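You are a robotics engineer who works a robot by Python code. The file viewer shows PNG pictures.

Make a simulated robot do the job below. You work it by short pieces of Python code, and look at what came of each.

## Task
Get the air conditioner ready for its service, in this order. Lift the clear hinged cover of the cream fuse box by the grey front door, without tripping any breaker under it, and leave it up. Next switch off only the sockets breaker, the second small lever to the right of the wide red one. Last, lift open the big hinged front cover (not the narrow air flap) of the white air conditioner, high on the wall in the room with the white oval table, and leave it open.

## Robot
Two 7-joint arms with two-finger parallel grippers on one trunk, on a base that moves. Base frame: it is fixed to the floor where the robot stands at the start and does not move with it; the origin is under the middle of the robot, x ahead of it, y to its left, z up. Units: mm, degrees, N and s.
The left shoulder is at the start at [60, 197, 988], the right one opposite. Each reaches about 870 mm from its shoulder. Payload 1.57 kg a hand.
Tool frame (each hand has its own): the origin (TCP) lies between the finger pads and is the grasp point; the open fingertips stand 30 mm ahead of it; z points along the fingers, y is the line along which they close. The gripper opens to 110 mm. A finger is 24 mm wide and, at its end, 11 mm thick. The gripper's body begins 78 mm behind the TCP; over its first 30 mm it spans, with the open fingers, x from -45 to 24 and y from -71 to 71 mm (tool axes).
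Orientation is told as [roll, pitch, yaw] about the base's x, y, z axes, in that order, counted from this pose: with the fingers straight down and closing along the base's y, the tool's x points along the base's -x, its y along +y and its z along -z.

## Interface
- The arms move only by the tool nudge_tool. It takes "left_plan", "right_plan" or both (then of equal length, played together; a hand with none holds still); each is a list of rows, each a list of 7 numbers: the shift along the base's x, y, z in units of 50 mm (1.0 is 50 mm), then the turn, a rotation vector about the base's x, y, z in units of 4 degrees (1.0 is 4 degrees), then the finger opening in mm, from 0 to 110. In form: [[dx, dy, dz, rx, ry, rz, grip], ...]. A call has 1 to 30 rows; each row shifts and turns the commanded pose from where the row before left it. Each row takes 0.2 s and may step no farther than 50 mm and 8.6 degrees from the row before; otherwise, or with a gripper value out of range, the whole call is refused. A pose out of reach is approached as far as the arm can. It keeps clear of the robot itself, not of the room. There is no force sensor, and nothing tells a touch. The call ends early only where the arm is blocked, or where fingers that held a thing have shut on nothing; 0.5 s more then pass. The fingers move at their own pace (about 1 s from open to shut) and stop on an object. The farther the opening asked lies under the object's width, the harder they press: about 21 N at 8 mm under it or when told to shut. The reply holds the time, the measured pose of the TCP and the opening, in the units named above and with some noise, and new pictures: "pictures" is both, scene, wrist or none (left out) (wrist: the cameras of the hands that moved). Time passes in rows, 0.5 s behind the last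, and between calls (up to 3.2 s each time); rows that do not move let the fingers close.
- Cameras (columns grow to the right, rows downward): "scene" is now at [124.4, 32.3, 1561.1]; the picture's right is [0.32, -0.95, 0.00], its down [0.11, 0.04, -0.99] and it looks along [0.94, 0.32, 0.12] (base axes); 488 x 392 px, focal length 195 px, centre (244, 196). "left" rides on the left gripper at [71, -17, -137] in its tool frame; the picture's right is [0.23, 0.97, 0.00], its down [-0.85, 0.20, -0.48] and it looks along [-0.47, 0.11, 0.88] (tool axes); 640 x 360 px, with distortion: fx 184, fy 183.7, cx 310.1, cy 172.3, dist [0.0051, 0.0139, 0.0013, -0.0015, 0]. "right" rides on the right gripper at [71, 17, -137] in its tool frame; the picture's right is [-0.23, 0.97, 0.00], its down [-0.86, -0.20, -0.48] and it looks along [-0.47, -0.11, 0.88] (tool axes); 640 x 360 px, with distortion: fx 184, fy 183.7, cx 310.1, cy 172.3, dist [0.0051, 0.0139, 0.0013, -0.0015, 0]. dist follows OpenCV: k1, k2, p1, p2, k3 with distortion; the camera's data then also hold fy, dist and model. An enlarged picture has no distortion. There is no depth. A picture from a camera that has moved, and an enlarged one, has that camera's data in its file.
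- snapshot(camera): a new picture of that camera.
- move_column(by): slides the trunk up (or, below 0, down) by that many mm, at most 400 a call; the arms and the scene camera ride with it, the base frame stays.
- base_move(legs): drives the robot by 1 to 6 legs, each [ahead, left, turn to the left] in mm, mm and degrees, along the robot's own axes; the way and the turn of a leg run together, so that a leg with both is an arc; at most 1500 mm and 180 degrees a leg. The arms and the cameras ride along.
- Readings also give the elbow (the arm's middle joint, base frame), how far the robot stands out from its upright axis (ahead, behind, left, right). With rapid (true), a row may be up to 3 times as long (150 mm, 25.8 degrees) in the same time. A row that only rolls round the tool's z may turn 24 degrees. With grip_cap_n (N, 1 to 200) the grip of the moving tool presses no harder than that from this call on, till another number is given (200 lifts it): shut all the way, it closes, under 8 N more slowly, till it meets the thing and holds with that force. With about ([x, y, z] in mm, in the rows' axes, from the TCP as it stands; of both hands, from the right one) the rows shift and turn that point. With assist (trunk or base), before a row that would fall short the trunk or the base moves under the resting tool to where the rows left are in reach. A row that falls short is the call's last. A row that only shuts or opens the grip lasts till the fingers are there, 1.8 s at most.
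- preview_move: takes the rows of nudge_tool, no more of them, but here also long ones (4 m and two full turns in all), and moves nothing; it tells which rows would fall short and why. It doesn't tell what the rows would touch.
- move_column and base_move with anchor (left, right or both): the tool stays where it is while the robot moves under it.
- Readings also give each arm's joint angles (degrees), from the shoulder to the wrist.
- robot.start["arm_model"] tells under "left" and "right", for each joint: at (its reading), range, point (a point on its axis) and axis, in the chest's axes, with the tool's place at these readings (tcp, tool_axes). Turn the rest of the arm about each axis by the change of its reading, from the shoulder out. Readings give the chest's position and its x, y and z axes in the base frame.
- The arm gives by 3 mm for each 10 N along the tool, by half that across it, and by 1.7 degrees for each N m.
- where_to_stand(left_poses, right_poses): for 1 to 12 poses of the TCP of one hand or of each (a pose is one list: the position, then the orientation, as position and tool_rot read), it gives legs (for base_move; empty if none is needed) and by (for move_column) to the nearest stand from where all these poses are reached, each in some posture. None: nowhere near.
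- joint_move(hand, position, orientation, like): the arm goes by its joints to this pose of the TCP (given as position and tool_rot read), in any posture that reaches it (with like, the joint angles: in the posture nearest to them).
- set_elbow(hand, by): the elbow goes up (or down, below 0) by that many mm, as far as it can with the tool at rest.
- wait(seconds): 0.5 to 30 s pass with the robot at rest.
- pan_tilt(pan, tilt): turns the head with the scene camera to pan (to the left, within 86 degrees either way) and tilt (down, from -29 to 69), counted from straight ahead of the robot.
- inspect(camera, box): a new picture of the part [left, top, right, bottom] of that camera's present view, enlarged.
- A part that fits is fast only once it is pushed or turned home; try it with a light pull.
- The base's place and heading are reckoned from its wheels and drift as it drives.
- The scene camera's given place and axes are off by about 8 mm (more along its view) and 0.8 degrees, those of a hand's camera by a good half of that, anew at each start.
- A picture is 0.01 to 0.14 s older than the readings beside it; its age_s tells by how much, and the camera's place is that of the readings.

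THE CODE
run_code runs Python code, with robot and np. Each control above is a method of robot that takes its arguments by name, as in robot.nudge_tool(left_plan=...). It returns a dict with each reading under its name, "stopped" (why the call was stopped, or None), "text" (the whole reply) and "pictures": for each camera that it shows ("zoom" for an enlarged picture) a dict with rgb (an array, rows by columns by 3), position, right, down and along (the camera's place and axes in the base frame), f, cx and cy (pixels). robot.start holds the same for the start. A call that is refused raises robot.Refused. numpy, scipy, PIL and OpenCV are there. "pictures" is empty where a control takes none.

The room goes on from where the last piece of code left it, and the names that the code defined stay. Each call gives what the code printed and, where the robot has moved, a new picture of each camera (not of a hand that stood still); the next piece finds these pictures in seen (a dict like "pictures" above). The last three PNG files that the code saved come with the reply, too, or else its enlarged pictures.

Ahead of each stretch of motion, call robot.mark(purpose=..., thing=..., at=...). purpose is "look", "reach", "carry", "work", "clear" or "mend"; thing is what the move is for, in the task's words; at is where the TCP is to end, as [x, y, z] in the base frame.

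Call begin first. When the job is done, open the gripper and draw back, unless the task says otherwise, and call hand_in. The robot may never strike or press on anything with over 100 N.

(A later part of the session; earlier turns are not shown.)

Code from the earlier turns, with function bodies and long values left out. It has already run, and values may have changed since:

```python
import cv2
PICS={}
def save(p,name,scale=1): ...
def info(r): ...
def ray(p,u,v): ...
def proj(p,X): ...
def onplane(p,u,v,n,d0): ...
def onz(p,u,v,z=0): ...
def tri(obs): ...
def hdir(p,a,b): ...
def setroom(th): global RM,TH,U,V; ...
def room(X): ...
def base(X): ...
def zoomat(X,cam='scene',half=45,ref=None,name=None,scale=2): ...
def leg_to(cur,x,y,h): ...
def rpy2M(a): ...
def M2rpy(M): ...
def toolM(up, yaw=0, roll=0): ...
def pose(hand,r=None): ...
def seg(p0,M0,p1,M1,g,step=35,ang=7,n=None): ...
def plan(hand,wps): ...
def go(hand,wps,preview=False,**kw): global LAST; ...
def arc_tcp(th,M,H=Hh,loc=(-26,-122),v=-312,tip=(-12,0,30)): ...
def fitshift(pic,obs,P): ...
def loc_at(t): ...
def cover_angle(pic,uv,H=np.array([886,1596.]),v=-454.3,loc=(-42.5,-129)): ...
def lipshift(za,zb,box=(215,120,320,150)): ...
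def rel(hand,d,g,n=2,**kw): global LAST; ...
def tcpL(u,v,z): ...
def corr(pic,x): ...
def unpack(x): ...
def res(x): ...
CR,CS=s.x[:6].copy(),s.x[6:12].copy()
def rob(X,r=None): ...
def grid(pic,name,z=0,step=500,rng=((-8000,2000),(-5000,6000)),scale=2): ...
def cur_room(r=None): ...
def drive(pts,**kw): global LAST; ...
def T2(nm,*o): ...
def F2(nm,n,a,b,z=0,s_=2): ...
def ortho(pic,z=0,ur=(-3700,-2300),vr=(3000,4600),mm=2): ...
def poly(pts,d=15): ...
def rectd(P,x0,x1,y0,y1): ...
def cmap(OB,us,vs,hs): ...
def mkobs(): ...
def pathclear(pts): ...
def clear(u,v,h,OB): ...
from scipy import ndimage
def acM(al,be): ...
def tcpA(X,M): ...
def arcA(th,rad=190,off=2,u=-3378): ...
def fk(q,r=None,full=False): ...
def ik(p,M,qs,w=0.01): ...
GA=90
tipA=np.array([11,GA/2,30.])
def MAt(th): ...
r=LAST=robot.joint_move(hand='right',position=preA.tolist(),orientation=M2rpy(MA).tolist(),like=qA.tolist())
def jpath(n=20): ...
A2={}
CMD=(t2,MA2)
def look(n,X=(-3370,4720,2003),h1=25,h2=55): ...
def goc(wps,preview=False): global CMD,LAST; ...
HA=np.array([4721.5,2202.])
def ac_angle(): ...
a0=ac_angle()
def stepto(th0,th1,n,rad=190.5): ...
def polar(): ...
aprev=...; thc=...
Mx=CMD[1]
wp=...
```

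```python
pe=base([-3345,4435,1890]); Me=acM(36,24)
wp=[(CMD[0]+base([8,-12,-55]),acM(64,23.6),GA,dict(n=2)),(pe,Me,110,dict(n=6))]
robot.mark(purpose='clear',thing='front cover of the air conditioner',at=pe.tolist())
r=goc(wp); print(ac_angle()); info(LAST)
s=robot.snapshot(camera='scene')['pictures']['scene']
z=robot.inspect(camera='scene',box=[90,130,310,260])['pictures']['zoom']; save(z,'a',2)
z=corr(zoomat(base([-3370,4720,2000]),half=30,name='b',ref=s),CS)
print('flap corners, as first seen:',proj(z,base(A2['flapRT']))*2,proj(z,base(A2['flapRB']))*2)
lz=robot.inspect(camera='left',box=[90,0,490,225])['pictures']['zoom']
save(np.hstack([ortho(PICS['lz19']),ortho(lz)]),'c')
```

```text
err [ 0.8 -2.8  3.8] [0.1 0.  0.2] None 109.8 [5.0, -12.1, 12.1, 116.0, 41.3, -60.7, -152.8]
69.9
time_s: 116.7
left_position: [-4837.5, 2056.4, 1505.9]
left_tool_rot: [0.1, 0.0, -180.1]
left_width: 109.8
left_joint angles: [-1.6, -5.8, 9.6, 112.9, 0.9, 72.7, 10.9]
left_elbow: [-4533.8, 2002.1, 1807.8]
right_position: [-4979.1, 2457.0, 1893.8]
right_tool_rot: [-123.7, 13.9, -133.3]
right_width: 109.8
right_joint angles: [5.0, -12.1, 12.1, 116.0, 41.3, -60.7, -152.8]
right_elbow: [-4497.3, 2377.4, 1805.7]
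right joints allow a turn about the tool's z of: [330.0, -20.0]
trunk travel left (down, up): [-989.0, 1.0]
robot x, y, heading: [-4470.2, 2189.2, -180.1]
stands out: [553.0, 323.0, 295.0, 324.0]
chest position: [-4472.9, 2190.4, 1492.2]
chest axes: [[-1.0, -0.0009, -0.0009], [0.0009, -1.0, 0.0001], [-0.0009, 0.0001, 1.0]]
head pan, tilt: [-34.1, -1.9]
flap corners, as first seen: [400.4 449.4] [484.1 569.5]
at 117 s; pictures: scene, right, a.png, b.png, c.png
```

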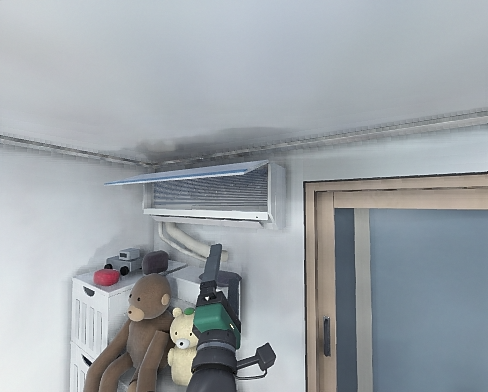

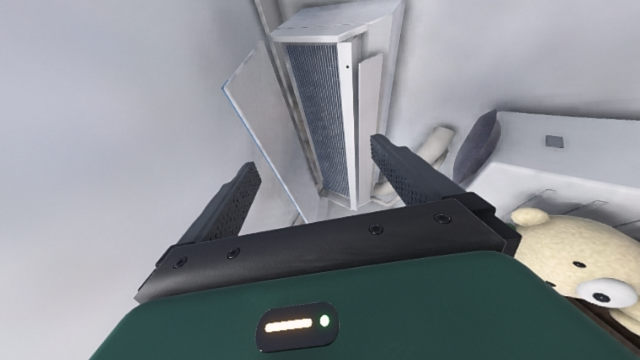

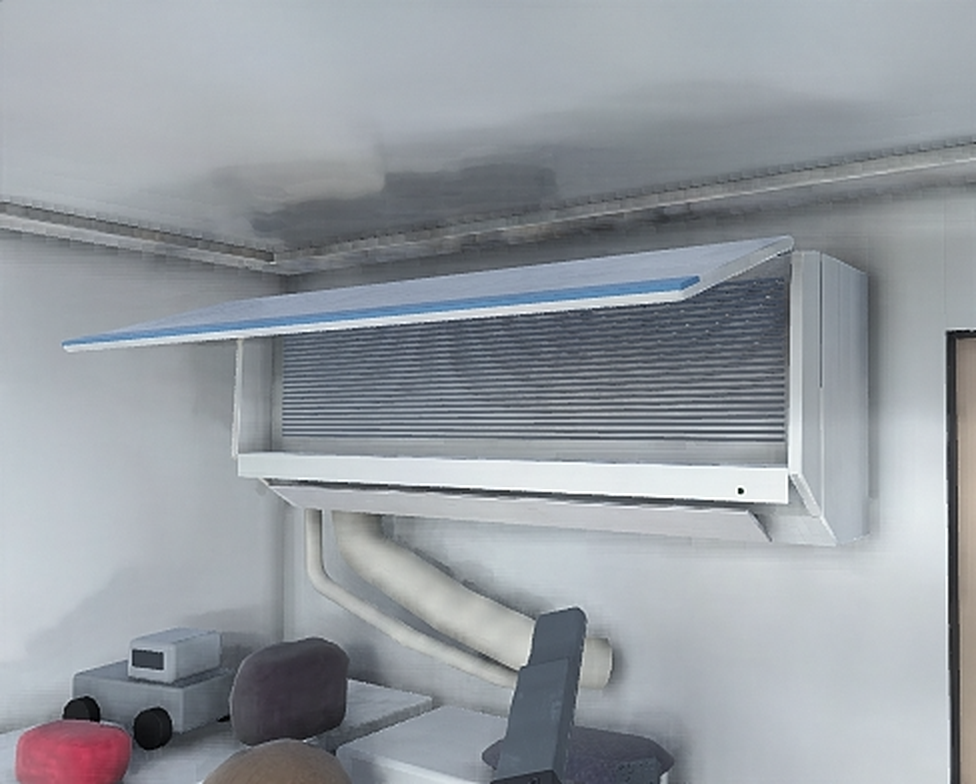

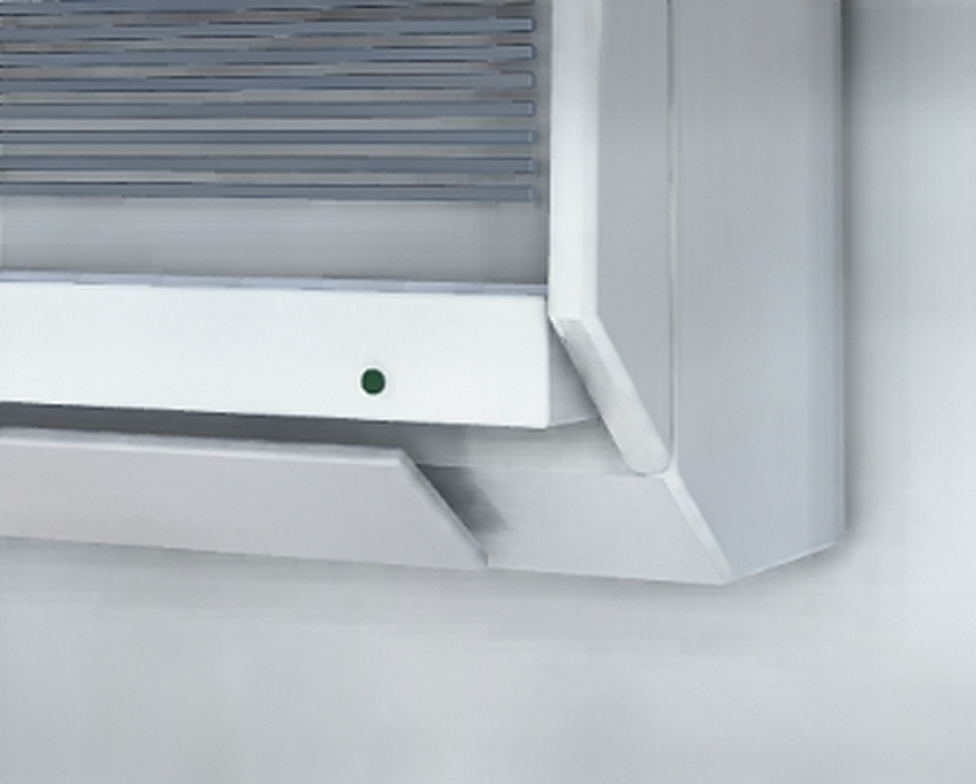

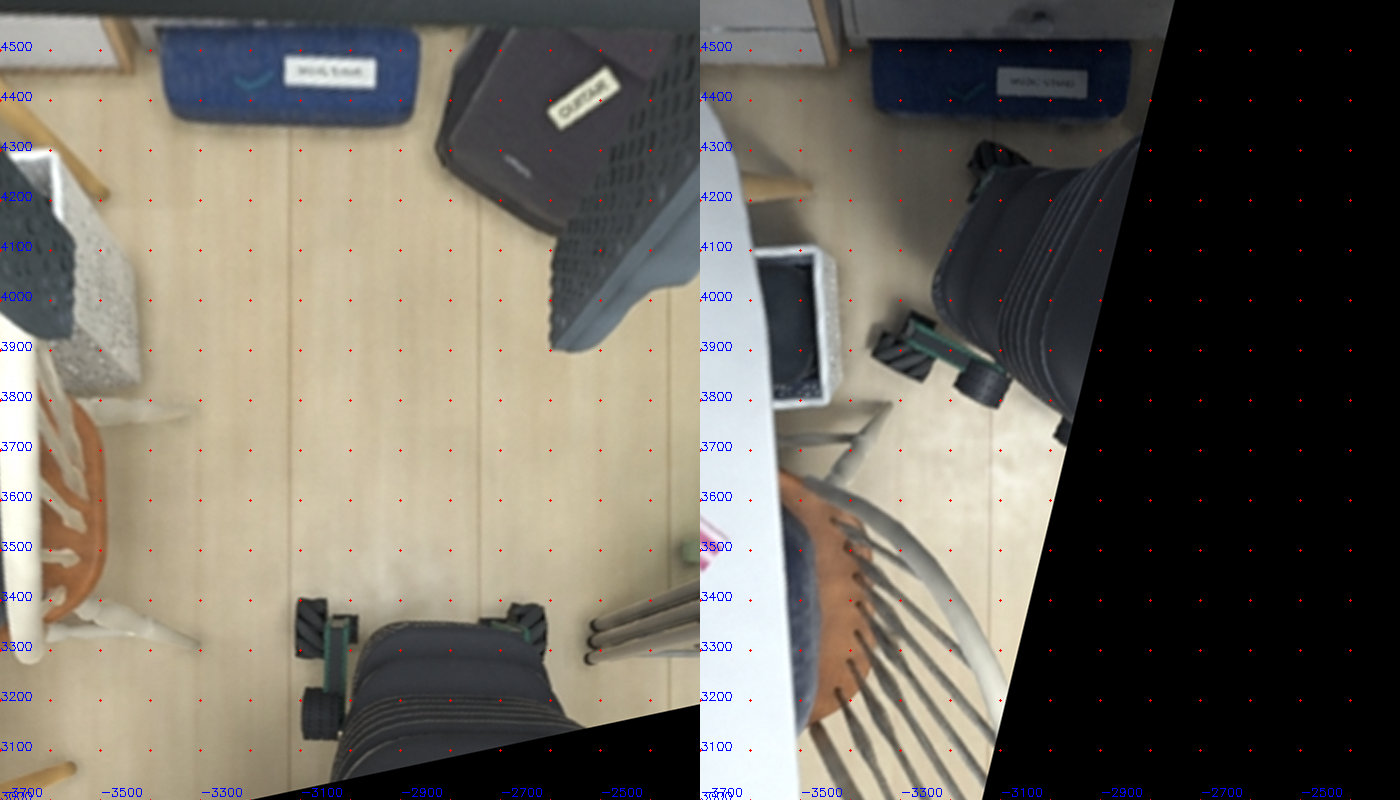

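Request:
hand_in()

```text
Handed in.
```

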